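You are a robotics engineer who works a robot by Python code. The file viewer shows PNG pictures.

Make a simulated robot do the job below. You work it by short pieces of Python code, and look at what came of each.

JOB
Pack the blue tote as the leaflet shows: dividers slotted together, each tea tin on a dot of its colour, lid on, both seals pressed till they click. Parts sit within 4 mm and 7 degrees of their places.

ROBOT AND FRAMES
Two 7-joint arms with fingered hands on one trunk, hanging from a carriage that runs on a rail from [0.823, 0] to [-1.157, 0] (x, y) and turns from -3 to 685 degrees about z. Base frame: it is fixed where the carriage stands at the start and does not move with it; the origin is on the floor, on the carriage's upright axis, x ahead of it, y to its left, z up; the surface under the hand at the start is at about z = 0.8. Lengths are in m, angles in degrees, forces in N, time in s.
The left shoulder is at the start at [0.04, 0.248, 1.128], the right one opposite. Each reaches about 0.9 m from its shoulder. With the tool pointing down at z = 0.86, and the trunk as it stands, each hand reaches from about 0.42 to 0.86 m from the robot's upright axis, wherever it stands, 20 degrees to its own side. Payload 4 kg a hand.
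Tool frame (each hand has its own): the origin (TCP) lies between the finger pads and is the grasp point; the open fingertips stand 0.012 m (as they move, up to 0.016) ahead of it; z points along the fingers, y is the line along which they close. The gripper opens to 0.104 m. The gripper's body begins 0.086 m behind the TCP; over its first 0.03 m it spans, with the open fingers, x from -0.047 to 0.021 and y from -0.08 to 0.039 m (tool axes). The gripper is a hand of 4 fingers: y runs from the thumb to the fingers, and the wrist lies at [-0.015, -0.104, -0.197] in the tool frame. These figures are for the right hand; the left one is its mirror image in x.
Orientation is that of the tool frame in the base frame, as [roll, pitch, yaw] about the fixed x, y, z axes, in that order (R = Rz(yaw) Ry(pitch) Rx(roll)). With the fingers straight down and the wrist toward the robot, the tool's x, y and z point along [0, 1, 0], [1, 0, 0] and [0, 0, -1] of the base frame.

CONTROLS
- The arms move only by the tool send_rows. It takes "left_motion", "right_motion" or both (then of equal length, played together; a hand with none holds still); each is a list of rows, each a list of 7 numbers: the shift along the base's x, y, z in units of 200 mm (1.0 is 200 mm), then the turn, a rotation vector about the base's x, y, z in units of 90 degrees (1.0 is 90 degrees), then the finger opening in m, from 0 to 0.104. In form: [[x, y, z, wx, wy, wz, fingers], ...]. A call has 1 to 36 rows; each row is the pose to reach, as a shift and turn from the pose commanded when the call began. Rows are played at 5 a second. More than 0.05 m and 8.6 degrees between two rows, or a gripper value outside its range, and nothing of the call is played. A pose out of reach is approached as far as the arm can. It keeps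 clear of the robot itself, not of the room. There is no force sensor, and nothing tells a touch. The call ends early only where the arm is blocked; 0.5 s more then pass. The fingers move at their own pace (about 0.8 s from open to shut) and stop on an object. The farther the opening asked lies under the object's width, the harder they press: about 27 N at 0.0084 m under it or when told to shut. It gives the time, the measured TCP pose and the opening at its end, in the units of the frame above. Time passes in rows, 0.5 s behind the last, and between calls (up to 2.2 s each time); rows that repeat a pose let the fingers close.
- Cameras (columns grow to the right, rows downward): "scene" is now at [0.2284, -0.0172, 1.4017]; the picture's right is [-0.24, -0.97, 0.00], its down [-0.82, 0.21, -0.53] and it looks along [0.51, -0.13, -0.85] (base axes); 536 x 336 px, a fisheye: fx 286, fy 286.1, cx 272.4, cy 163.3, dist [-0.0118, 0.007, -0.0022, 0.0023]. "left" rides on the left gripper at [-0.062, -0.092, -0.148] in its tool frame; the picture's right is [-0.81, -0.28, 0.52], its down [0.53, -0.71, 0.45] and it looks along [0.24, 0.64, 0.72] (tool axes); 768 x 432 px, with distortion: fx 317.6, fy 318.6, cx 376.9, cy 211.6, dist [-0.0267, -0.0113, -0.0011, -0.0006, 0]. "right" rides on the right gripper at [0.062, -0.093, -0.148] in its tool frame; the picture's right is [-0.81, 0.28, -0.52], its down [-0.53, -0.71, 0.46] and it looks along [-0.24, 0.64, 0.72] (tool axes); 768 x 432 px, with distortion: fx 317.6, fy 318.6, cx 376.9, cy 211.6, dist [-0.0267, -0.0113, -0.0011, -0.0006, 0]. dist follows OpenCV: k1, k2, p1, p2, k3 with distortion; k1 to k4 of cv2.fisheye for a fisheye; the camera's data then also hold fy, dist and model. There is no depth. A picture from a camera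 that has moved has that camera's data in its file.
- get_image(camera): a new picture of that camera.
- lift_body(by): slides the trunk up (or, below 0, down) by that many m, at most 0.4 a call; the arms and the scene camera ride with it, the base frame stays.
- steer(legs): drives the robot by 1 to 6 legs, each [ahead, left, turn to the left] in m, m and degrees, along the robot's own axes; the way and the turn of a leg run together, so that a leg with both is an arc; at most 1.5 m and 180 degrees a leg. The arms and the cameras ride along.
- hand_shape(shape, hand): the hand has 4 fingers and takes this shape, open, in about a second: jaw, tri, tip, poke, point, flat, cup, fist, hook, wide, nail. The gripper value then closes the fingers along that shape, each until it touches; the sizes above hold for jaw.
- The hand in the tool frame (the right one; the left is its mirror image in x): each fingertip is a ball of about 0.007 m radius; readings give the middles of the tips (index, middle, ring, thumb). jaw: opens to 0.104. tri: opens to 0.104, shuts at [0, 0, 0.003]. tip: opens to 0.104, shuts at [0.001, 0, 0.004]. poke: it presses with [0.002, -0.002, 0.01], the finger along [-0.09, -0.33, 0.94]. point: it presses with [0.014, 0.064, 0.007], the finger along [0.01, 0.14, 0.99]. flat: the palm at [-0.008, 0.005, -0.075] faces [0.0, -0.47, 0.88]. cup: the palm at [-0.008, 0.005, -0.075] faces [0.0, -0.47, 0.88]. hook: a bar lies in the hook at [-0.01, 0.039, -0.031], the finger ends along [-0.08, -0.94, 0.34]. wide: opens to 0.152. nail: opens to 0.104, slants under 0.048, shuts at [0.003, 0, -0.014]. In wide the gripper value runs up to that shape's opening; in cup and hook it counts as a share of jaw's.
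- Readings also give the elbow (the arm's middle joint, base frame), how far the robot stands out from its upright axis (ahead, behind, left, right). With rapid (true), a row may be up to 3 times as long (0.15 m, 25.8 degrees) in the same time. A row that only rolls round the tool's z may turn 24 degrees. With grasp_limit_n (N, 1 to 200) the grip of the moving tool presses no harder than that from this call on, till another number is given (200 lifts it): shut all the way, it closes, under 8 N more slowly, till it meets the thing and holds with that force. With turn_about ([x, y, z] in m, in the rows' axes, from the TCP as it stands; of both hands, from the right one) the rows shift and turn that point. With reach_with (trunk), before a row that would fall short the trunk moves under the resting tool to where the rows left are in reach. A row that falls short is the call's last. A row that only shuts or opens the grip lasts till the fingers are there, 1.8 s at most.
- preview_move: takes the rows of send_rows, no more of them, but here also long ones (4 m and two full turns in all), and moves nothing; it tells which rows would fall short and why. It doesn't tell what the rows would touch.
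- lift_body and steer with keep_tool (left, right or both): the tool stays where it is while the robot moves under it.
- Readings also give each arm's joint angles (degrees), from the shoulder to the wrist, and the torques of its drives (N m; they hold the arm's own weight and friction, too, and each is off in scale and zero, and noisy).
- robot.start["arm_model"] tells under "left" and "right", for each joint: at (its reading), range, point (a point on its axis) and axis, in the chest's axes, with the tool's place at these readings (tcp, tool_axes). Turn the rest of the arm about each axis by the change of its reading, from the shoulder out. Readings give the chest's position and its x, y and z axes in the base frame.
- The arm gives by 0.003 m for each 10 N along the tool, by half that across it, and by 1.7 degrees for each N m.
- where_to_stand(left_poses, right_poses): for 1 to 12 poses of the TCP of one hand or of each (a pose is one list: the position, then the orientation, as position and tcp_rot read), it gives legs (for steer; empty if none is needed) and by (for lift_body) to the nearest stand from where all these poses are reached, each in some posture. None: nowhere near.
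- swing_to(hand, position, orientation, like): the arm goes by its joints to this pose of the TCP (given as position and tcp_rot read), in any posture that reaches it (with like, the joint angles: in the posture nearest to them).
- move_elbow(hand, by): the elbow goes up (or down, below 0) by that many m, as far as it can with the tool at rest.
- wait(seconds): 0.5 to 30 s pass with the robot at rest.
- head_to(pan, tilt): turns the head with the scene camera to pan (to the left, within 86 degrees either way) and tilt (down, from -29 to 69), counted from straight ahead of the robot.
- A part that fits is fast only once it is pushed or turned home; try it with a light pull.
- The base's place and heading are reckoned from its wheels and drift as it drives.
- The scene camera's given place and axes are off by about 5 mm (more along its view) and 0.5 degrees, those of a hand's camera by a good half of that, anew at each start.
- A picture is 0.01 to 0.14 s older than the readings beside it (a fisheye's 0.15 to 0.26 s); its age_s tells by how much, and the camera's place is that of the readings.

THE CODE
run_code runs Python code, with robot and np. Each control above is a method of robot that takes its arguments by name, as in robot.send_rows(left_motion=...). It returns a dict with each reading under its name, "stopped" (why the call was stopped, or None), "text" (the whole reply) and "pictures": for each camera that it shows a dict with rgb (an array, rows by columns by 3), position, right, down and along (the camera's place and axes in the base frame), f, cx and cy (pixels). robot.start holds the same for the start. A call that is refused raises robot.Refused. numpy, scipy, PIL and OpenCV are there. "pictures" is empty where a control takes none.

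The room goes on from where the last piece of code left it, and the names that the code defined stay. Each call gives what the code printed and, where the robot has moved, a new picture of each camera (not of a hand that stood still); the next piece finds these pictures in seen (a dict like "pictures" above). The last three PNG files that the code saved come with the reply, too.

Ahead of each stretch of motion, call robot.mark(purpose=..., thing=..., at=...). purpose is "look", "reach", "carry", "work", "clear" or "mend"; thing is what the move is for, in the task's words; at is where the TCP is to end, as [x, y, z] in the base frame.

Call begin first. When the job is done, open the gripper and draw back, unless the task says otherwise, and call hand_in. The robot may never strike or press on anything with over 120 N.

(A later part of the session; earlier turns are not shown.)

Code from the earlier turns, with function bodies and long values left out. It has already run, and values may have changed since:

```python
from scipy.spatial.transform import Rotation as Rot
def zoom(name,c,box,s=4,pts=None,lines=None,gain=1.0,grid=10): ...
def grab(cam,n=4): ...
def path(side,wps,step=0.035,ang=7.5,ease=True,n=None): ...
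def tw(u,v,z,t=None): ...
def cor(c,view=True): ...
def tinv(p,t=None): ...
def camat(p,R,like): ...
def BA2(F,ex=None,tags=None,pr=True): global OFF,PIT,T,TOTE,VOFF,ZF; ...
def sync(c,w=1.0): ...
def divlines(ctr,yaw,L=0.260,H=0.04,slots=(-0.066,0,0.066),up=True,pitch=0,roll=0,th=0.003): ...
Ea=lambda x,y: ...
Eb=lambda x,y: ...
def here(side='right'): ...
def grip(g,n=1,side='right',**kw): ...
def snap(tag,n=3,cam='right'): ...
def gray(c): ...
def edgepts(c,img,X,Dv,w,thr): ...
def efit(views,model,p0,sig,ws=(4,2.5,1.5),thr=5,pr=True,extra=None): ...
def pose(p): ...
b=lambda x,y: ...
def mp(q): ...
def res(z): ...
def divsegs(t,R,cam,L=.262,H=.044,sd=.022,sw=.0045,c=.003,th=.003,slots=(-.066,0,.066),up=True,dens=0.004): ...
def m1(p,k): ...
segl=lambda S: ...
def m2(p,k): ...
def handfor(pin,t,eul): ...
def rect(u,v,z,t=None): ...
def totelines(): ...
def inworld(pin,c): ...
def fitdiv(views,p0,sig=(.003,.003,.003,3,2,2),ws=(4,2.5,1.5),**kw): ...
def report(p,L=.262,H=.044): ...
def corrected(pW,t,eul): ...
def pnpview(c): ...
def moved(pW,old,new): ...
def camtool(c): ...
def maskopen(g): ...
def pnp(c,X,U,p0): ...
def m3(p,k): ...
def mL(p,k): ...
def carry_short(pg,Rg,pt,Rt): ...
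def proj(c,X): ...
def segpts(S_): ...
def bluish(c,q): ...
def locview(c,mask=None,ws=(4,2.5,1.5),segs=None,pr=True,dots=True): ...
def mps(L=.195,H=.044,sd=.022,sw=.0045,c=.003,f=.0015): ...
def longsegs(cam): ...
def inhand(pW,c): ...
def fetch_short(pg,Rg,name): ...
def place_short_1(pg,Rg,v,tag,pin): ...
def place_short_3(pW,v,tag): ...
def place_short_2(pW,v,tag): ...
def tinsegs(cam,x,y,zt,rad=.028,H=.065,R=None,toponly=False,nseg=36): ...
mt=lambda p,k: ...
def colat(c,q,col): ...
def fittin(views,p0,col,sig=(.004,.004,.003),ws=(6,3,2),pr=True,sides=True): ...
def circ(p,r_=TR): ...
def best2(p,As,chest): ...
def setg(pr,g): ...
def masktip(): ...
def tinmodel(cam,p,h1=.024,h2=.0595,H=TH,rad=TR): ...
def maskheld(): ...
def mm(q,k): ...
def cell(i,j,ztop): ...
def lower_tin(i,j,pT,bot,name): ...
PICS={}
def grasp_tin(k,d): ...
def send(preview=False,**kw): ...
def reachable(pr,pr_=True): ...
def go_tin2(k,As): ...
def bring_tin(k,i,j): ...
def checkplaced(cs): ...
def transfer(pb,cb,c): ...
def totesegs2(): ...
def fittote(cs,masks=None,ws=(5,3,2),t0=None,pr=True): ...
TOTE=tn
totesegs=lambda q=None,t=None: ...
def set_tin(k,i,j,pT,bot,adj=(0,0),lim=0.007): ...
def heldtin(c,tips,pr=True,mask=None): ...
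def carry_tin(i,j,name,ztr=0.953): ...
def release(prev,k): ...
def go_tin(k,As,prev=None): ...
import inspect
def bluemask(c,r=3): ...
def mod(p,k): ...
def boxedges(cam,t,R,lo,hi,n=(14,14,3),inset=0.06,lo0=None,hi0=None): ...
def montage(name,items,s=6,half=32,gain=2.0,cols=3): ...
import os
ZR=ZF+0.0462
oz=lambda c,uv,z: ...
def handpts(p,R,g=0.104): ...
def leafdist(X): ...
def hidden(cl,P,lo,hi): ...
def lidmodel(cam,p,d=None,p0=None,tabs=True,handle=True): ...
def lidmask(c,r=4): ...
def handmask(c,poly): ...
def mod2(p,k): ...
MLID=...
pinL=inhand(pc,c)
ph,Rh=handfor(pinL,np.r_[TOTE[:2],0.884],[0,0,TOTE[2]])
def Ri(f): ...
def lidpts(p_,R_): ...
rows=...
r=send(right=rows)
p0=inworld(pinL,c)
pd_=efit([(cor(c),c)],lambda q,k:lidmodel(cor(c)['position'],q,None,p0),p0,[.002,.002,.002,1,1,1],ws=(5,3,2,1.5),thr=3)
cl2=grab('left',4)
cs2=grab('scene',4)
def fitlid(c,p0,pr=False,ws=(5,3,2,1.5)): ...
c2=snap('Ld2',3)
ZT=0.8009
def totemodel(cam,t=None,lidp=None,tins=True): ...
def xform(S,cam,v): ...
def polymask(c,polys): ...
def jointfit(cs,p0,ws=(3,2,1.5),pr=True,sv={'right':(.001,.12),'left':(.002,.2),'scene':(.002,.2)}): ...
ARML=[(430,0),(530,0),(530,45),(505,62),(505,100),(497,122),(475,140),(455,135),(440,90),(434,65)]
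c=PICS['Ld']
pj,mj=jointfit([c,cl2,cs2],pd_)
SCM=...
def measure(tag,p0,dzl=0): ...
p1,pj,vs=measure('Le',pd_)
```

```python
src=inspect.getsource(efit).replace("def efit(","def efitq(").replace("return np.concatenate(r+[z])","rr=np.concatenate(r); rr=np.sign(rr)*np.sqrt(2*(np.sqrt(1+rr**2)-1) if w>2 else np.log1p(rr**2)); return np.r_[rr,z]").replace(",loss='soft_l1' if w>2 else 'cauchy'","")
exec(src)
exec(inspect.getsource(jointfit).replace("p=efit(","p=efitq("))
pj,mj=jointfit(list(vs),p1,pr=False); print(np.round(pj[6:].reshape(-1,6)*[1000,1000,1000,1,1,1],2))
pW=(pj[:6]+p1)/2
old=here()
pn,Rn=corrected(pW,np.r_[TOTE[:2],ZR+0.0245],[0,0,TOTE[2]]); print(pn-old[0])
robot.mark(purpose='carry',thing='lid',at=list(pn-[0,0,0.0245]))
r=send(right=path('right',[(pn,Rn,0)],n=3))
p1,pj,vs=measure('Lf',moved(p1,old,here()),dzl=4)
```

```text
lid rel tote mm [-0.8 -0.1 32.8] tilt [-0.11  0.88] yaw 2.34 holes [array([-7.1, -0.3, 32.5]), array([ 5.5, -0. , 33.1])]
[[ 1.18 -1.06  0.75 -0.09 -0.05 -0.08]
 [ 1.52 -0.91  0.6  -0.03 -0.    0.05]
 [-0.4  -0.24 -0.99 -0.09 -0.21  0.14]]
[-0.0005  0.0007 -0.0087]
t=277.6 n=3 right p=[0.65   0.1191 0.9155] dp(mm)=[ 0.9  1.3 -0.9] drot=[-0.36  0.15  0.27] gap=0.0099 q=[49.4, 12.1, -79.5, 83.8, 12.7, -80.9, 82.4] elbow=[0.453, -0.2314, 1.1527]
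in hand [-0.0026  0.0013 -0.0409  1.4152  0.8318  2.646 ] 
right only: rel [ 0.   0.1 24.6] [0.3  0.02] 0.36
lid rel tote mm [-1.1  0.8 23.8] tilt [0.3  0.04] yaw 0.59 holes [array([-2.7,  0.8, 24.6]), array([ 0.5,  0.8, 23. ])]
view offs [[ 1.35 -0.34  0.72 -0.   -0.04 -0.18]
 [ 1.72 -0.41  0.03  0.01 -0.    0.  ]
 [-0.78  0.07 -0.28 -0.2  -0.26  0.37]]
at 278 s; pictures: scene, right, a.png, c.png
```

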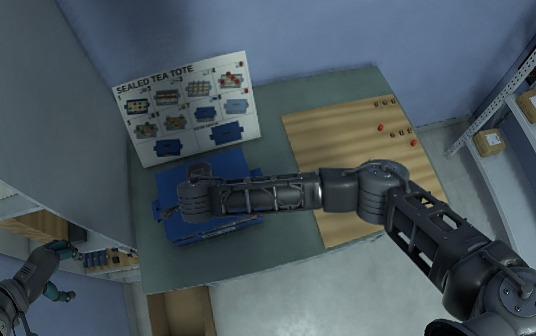

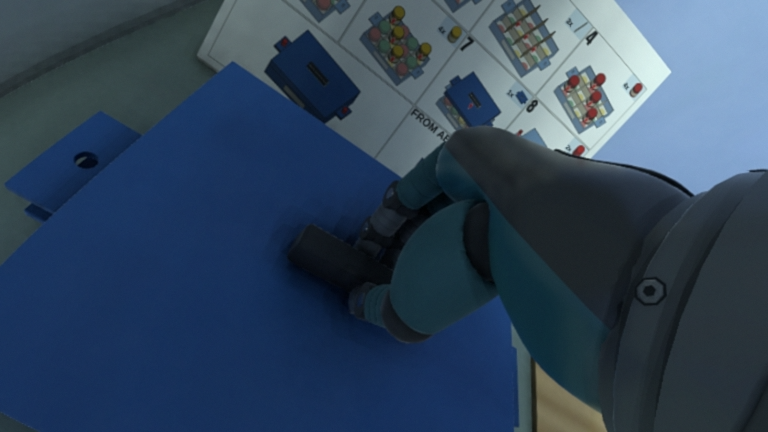

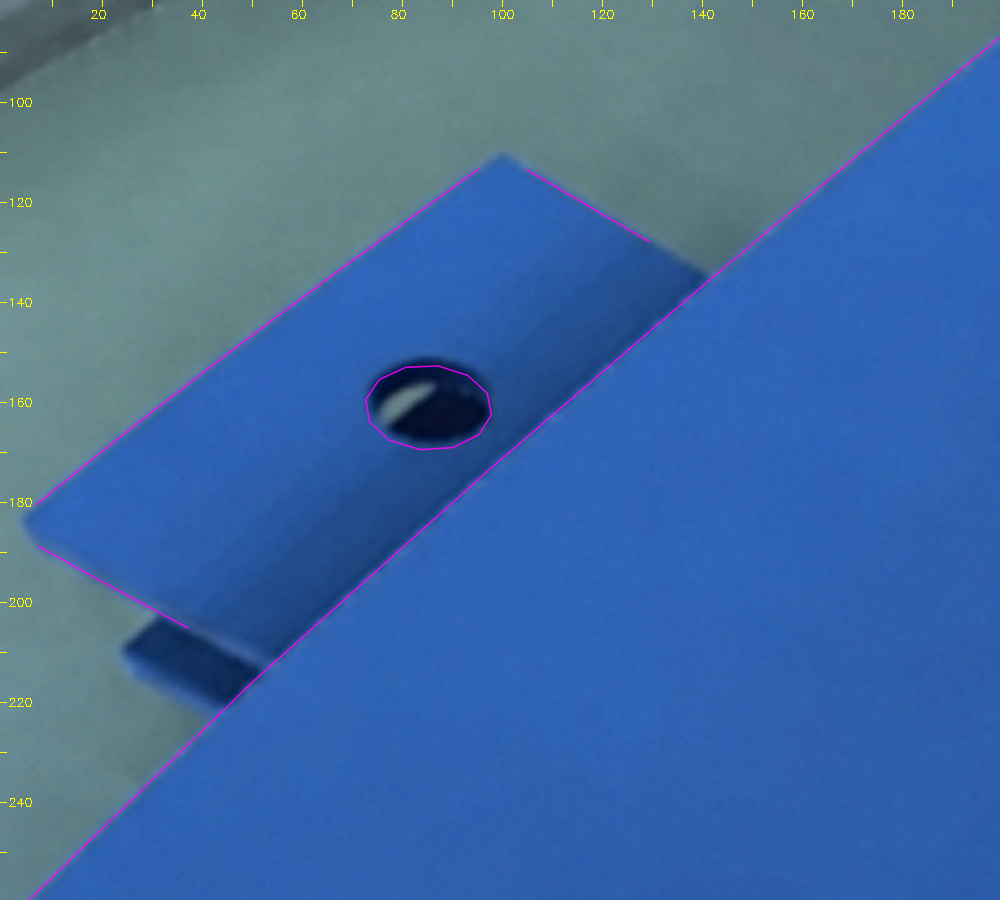

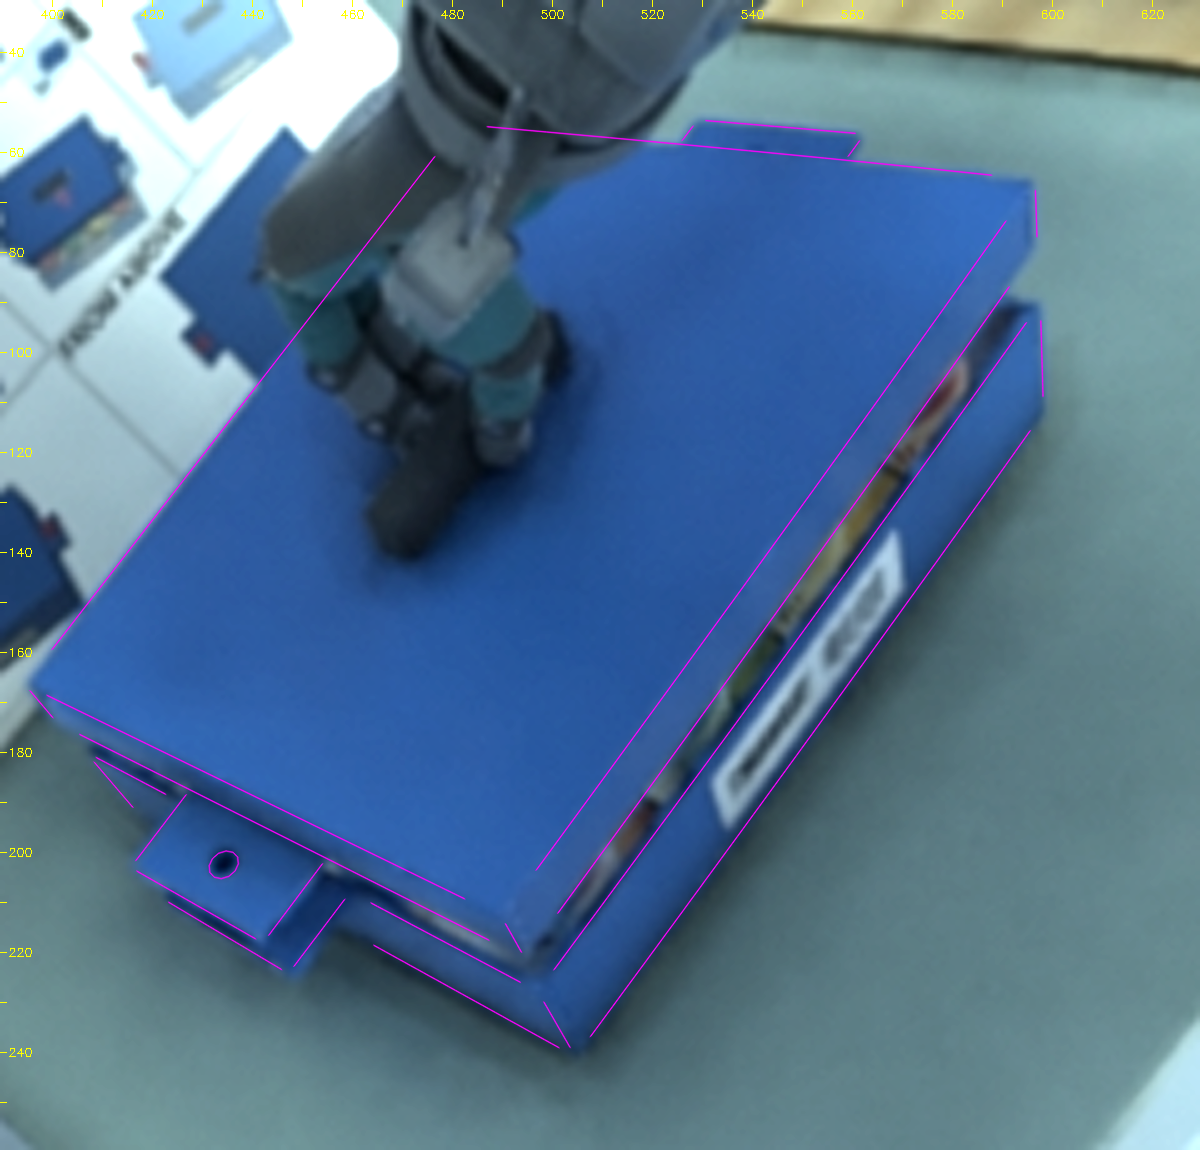

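```python
c=vs[0]
tabl=[[tw(-.03,.136,ZR),tw(-.03,.170,ZR),tw(.03,.170,ZR)],[tw(-.03,.136,ZR-.004),tw(-.03,.170,ZR-.004),tw(-.03,.170,ZR)]]
zoom('a.png',cor(c),(0,135,120,235),10,lines=tabl+segl(lidmodel(cor(c)['position'],p1)),gain=2.6)
for tag,uv in (('Lf',(24.3,209.3)),):
    print(tinv(oz(cor(PICS[tag]),uv,ZR))*1000)
t,R=pose(p1); print('holes right-only',[np.round(tinv(t+R@[0,s*.1543,0])*1000-[0,s*154.3,ZR*1000],1) for s in(1,-1)])
# the same corner in earlier close views, for the tab's true size
it=[(cor(PICS[k]),tw(-.03,.170,ZR),tabl) for k in ('Y4c','Y3z','Y3c')]+[(cor(PICS[k]),tw(.03,.170,ZR),tabl) for k in ('Y4c','Y3z','Y3c')]
montage('b.png',it,s=8,half=20); os.remove('_t.png')
```

```text
[-27.9845 169.6861 851.056 ]
holes right-only [array([-0.9,  0.1, 25.4]), array([ 1. ,  0.1, 23.8])]
at 278 s; pictures: a.png, b.png
```

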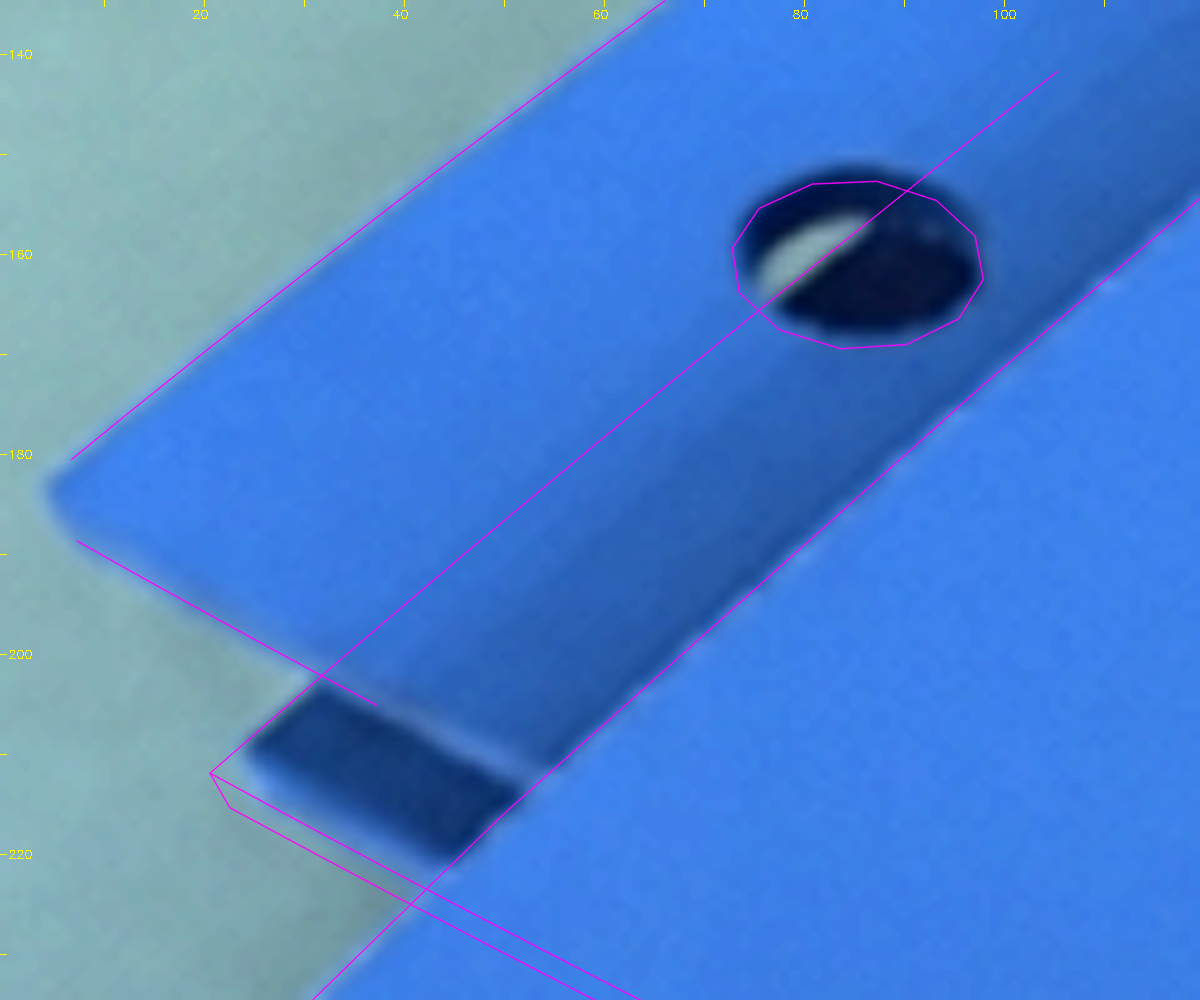

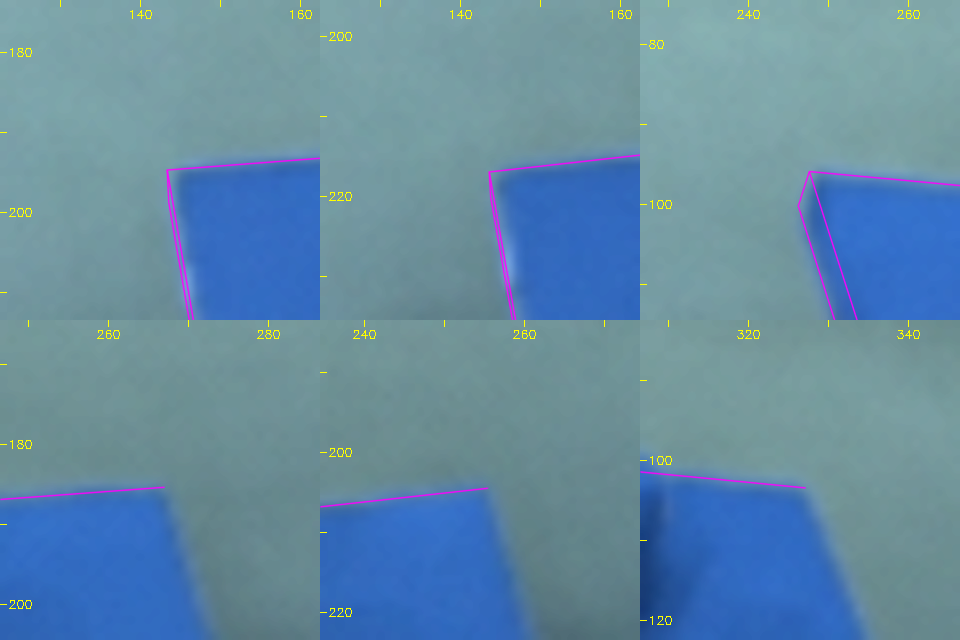

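```python
old=here()
pn,Rn=corrected(pj[:6],np.r_[TOTE[:2],ZR+0.017],[0,0,TOTE[2]]); print(pn-old[0])
r=send(right=path('right',[(pn,Rn,0)],n=2,ease=False))
p1,pj,vs=measure('Lg',moved(p1,old,here()),dzl=8)
c=vs[0]
zoom('a.png',cor(c),(0,135,120,235),10,lines=tabl+segl(lidmodel(cor(c)['position'],p1)),gain=2.6)
```

```text
[ 0.0011 -0.0006 -0.0068]
t=278.6 n=2 right p=[0.6512 0.1183 0.9085] dp(mm)=[ 1.   1.  -1.1] drot=[-0.16  0.21 -0.24] gap=0.01 q=[48.9, 11.6, -79.5, 82.7, 12.2, -80.7, 83.2] elbow=[0.4501, -0.2281, 1.1516]
in hand [-0.0026  0.0015 -0.041   1.2052  0.9601  2.0859] 
right only: rel [-0.1 -1.6 17.9] [0.05 0.14] -1.23
lid rel tote mm [ 0.1  0.1 17.3] tilt [0.06 0.02] yaw -0.97 holes [array([ 2.7,  0.1, 17.5]), array([-2.5,  0.2, 17.2])]
view offs [[ 0.35 -1.24  0.6  -0.03  0.07 -0.22]
 [ 1.8  -0.41 -0.68 -0.02 -0.02 -0.  ]
 [-2.12  0.29 -1.42 -0.15 -0.25  0.33]]
at 279 s; pictures: scene, right, c.png, a.png
```

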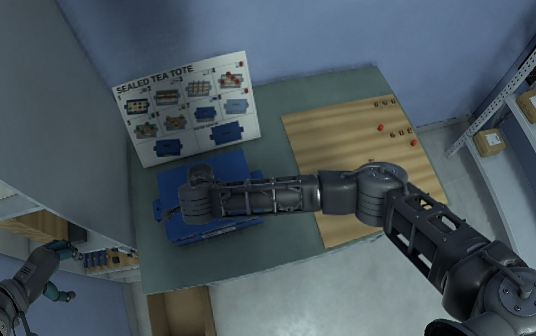

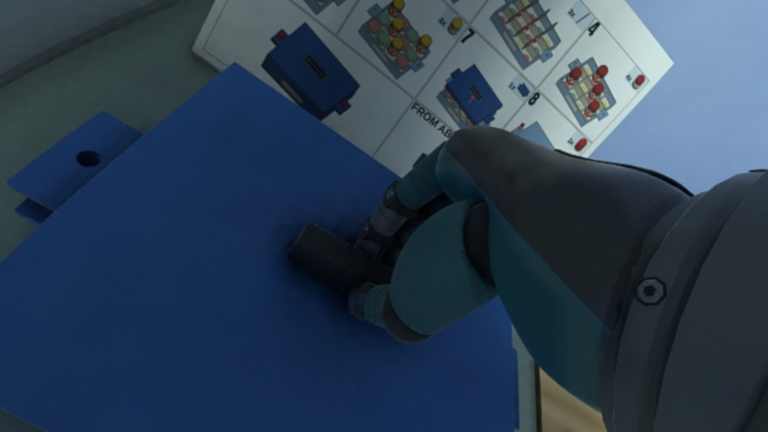

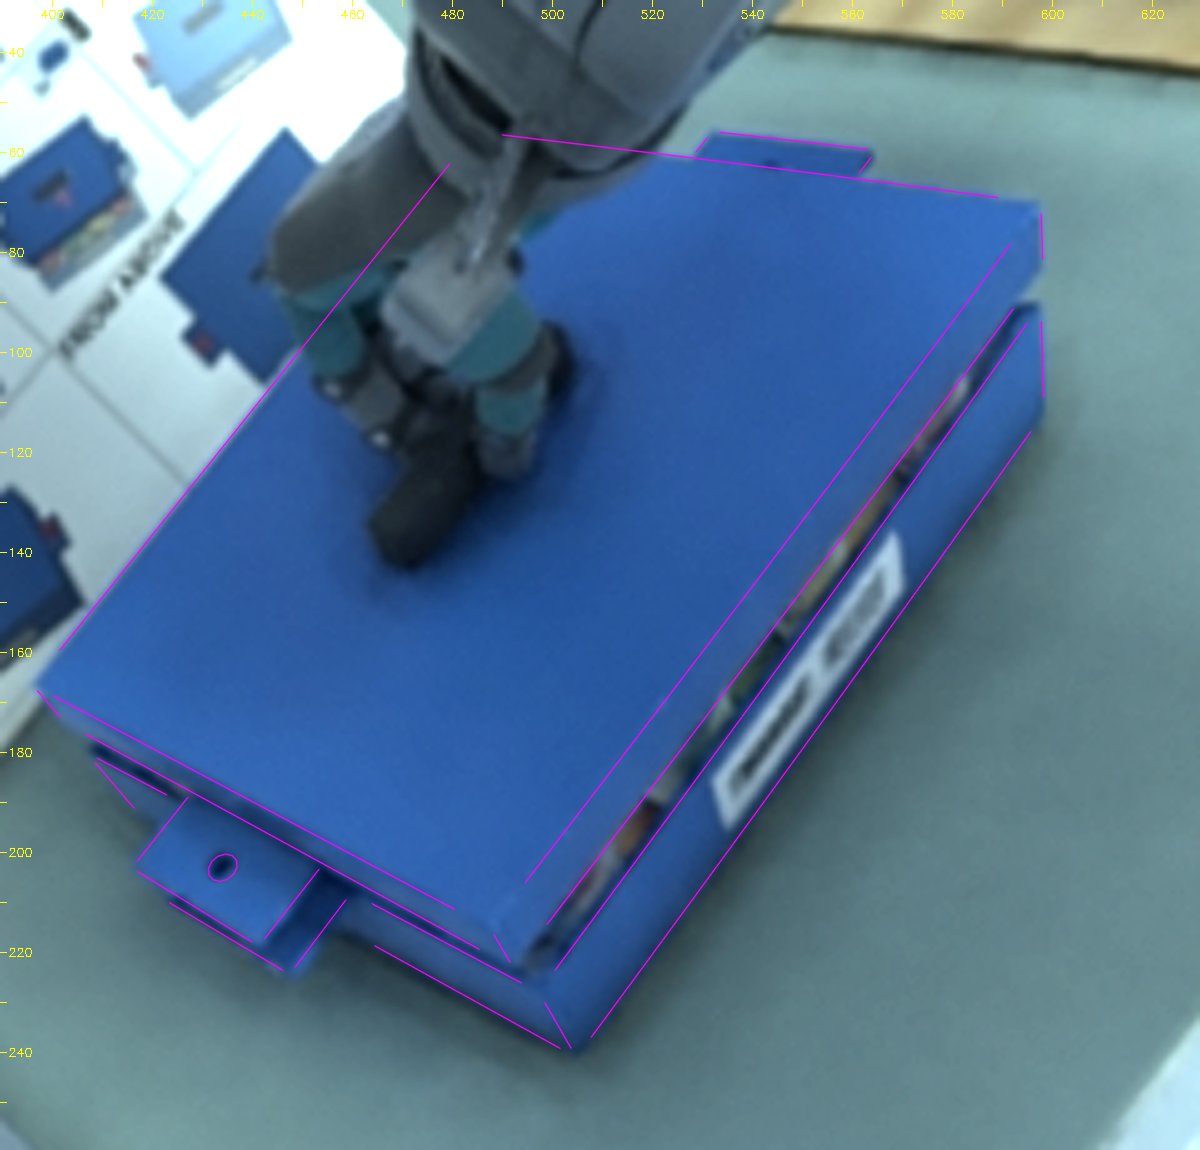

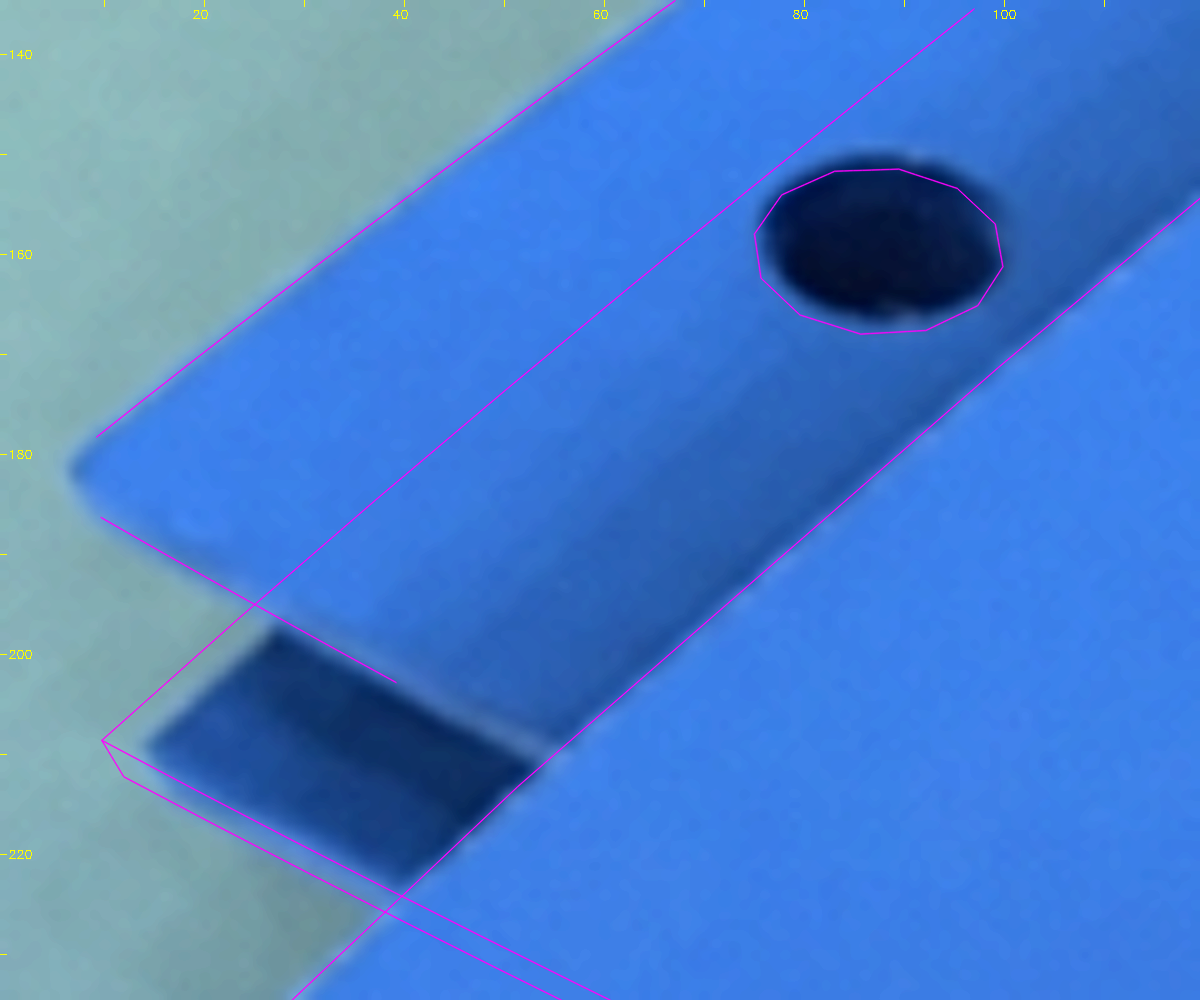

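```python
old=here(); p,R=old
Rz=lambda a:Rot.from_euler('z',a,degrees=True).as_matrix()
rows=[(p+[0,0,-0.0004],Rz(.25)@R,0),(p+[0,0,-0.0012],Rz(.55)@R,0),(p+[0,0,-0.003],Rz(.6)@R,0),(p+[0,0,-0.006],Rz(.6)@R,0),(p+[0,0,-0.010],Rz(.6)@R,0)]
r=send(right=rows)
p1,pj,vs=measure('Lh',moved(p1,old,here()),dzl=12)
c=vs[0]
zoom('a.png',cor(c),(0,135,120,235),10,lines=tabl+segl(lidmodel(cor(c)['position'],p1)),gain=2.6)
```

```text
t=280.0 n=5 right p=[0.6508 0.1179 0.899 ] dp(mm)=[ 0.6  0.6 -0.6] drot=[-0.06  0.21 -0.24] gap=0.01 q=[48.3, 11.5, -79.8, 81.6, 11.7, -79.3, 83.0] elbow=[0.45, -0.2308, 1.1489]
in hand [-0.0028  0.0014 -0.0409  1.3425  1.2425  2.5017] 
right only: rel [1.6 0.4 8.2] [0.17 0.43] -0.3
lid rel tote mm [0.3 0.1 7.2] tilt [0.17 0.47] yaw -0.08 holes [array([0.5, 0.1, 7.7]), array([0.1, 0.1, 6.8])]
view offs [[ 1.45  0.63  0.88  0.   -0.04 -0.18]
 [-0.29 -1.79 -0.9   0.06 -0.25  0.  ]
 [ 0.06  0.01 -1.65  0.03 -0.12 -0.07]]
at 280 s; pictures: scene, right, c.png, a.png
```

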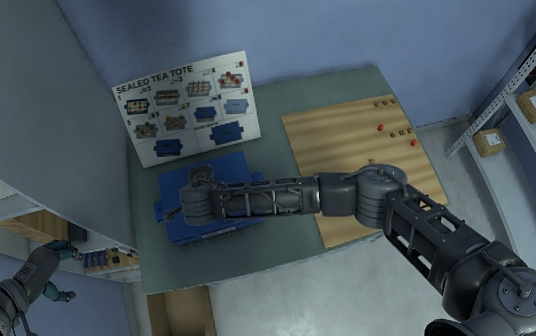

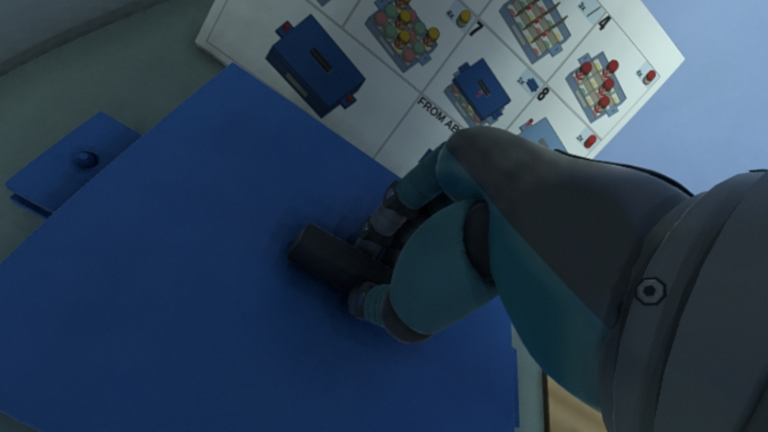

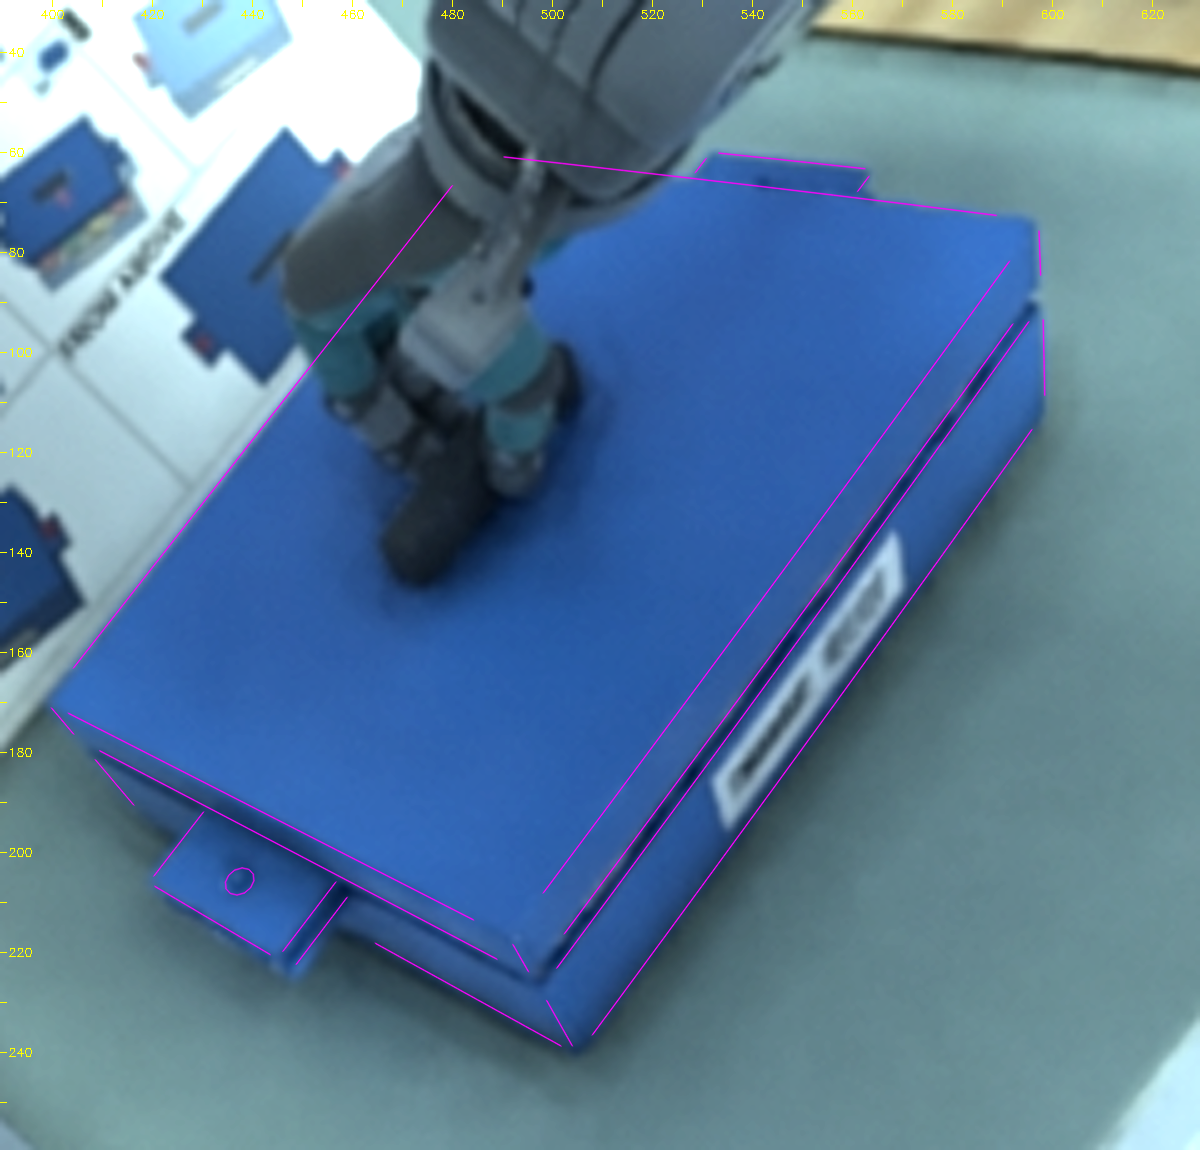

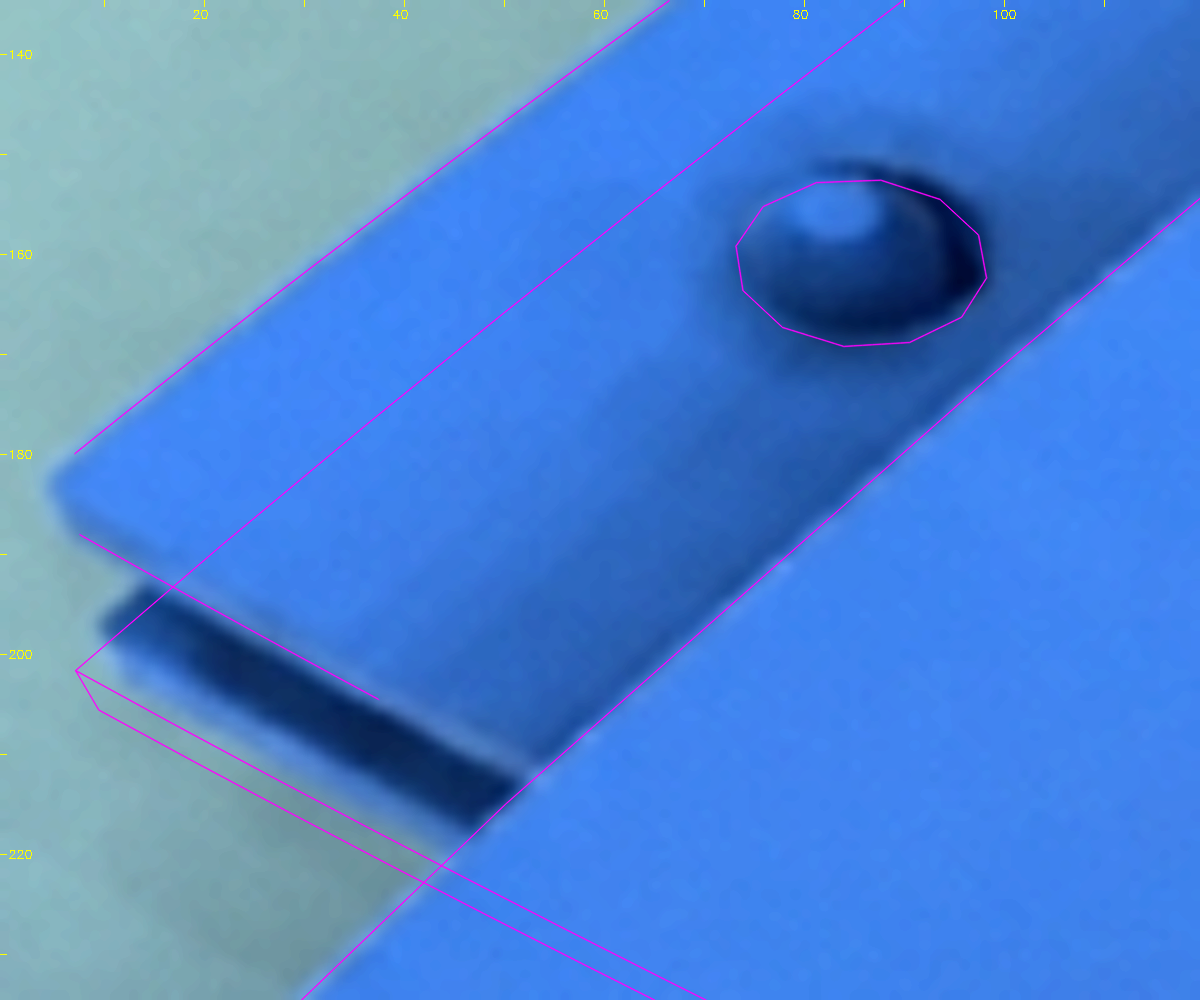

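```python
old=here(); p,R=old
robot.mark(purpose='work',thing='lid',at=list(p-[0,0,0.0075]))
r=send(right=[(p+[0,0,-0.004],R,0),(p+[0,0,-0.008],R,0),(p+[0,0,-0.011],R,0)]); print(r['right_fingertips'],r['right_joint torques'])
q0=p1.copy(); q0[2]=ZR+0.0008
p1,pj,vs=measure('Li',q0,dzl=15)
c=vs[0]
zoom('a.png',cor(c),(0,135,120,235),10,lines=tabl+segl(lidmodel(cor(c)['position'],p1)),gain=2.6)
zoom('b.png',cor(vs[1]),(390,30,630,260),5,gain=1.3)
```

```text
t=280.8 n=3 right p=[0.6517 0.1182 0.8933] dp(mm)=[1.5 0.9 4.7] drot=[ 0.04  0.11 -0.14] gap=0.0109 q=[47.8, 11.0, -79.9, 80.4, 10.9, -78.3, 83.3] elbow=[0.4486, -0.2265, 1.1464]
[[0.007, 0.0104, 0.0033], [-0.0097, 0.0111, 0.0039], [-0.0249, -0.0036, -0.0657], [0.0003, -0.0152, 0.0019]] [13.64, -1.84, 6.96, 2.23, -0.24, 0.48, 0.12]
in hand [-0.003   0.001  -0.0401  1.0033  1.0163  2.5098] 
right only: rel [1.3 0.2 0.7] [-0.17  0.11] -0.28
lid rel tote mm [0.4 0.8 0.1] tilt [-0.14  0.07] yaw -0.16 holes [array([ 0.9,  0.8, -0.3]), array([0. , 0.8, 0.5])]
view offs [[ 1.03 -0.48  0.59 -0.    0.02 -0.09]
 [ 4.02 -0.17  0.8  -0.05  0.07 -0.14]
 [-3.85 -1.08  2.91 -0.17 -0.22  0.37]]
at 281 s; pictures: scene, right, c.png, a.png, b.png
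```

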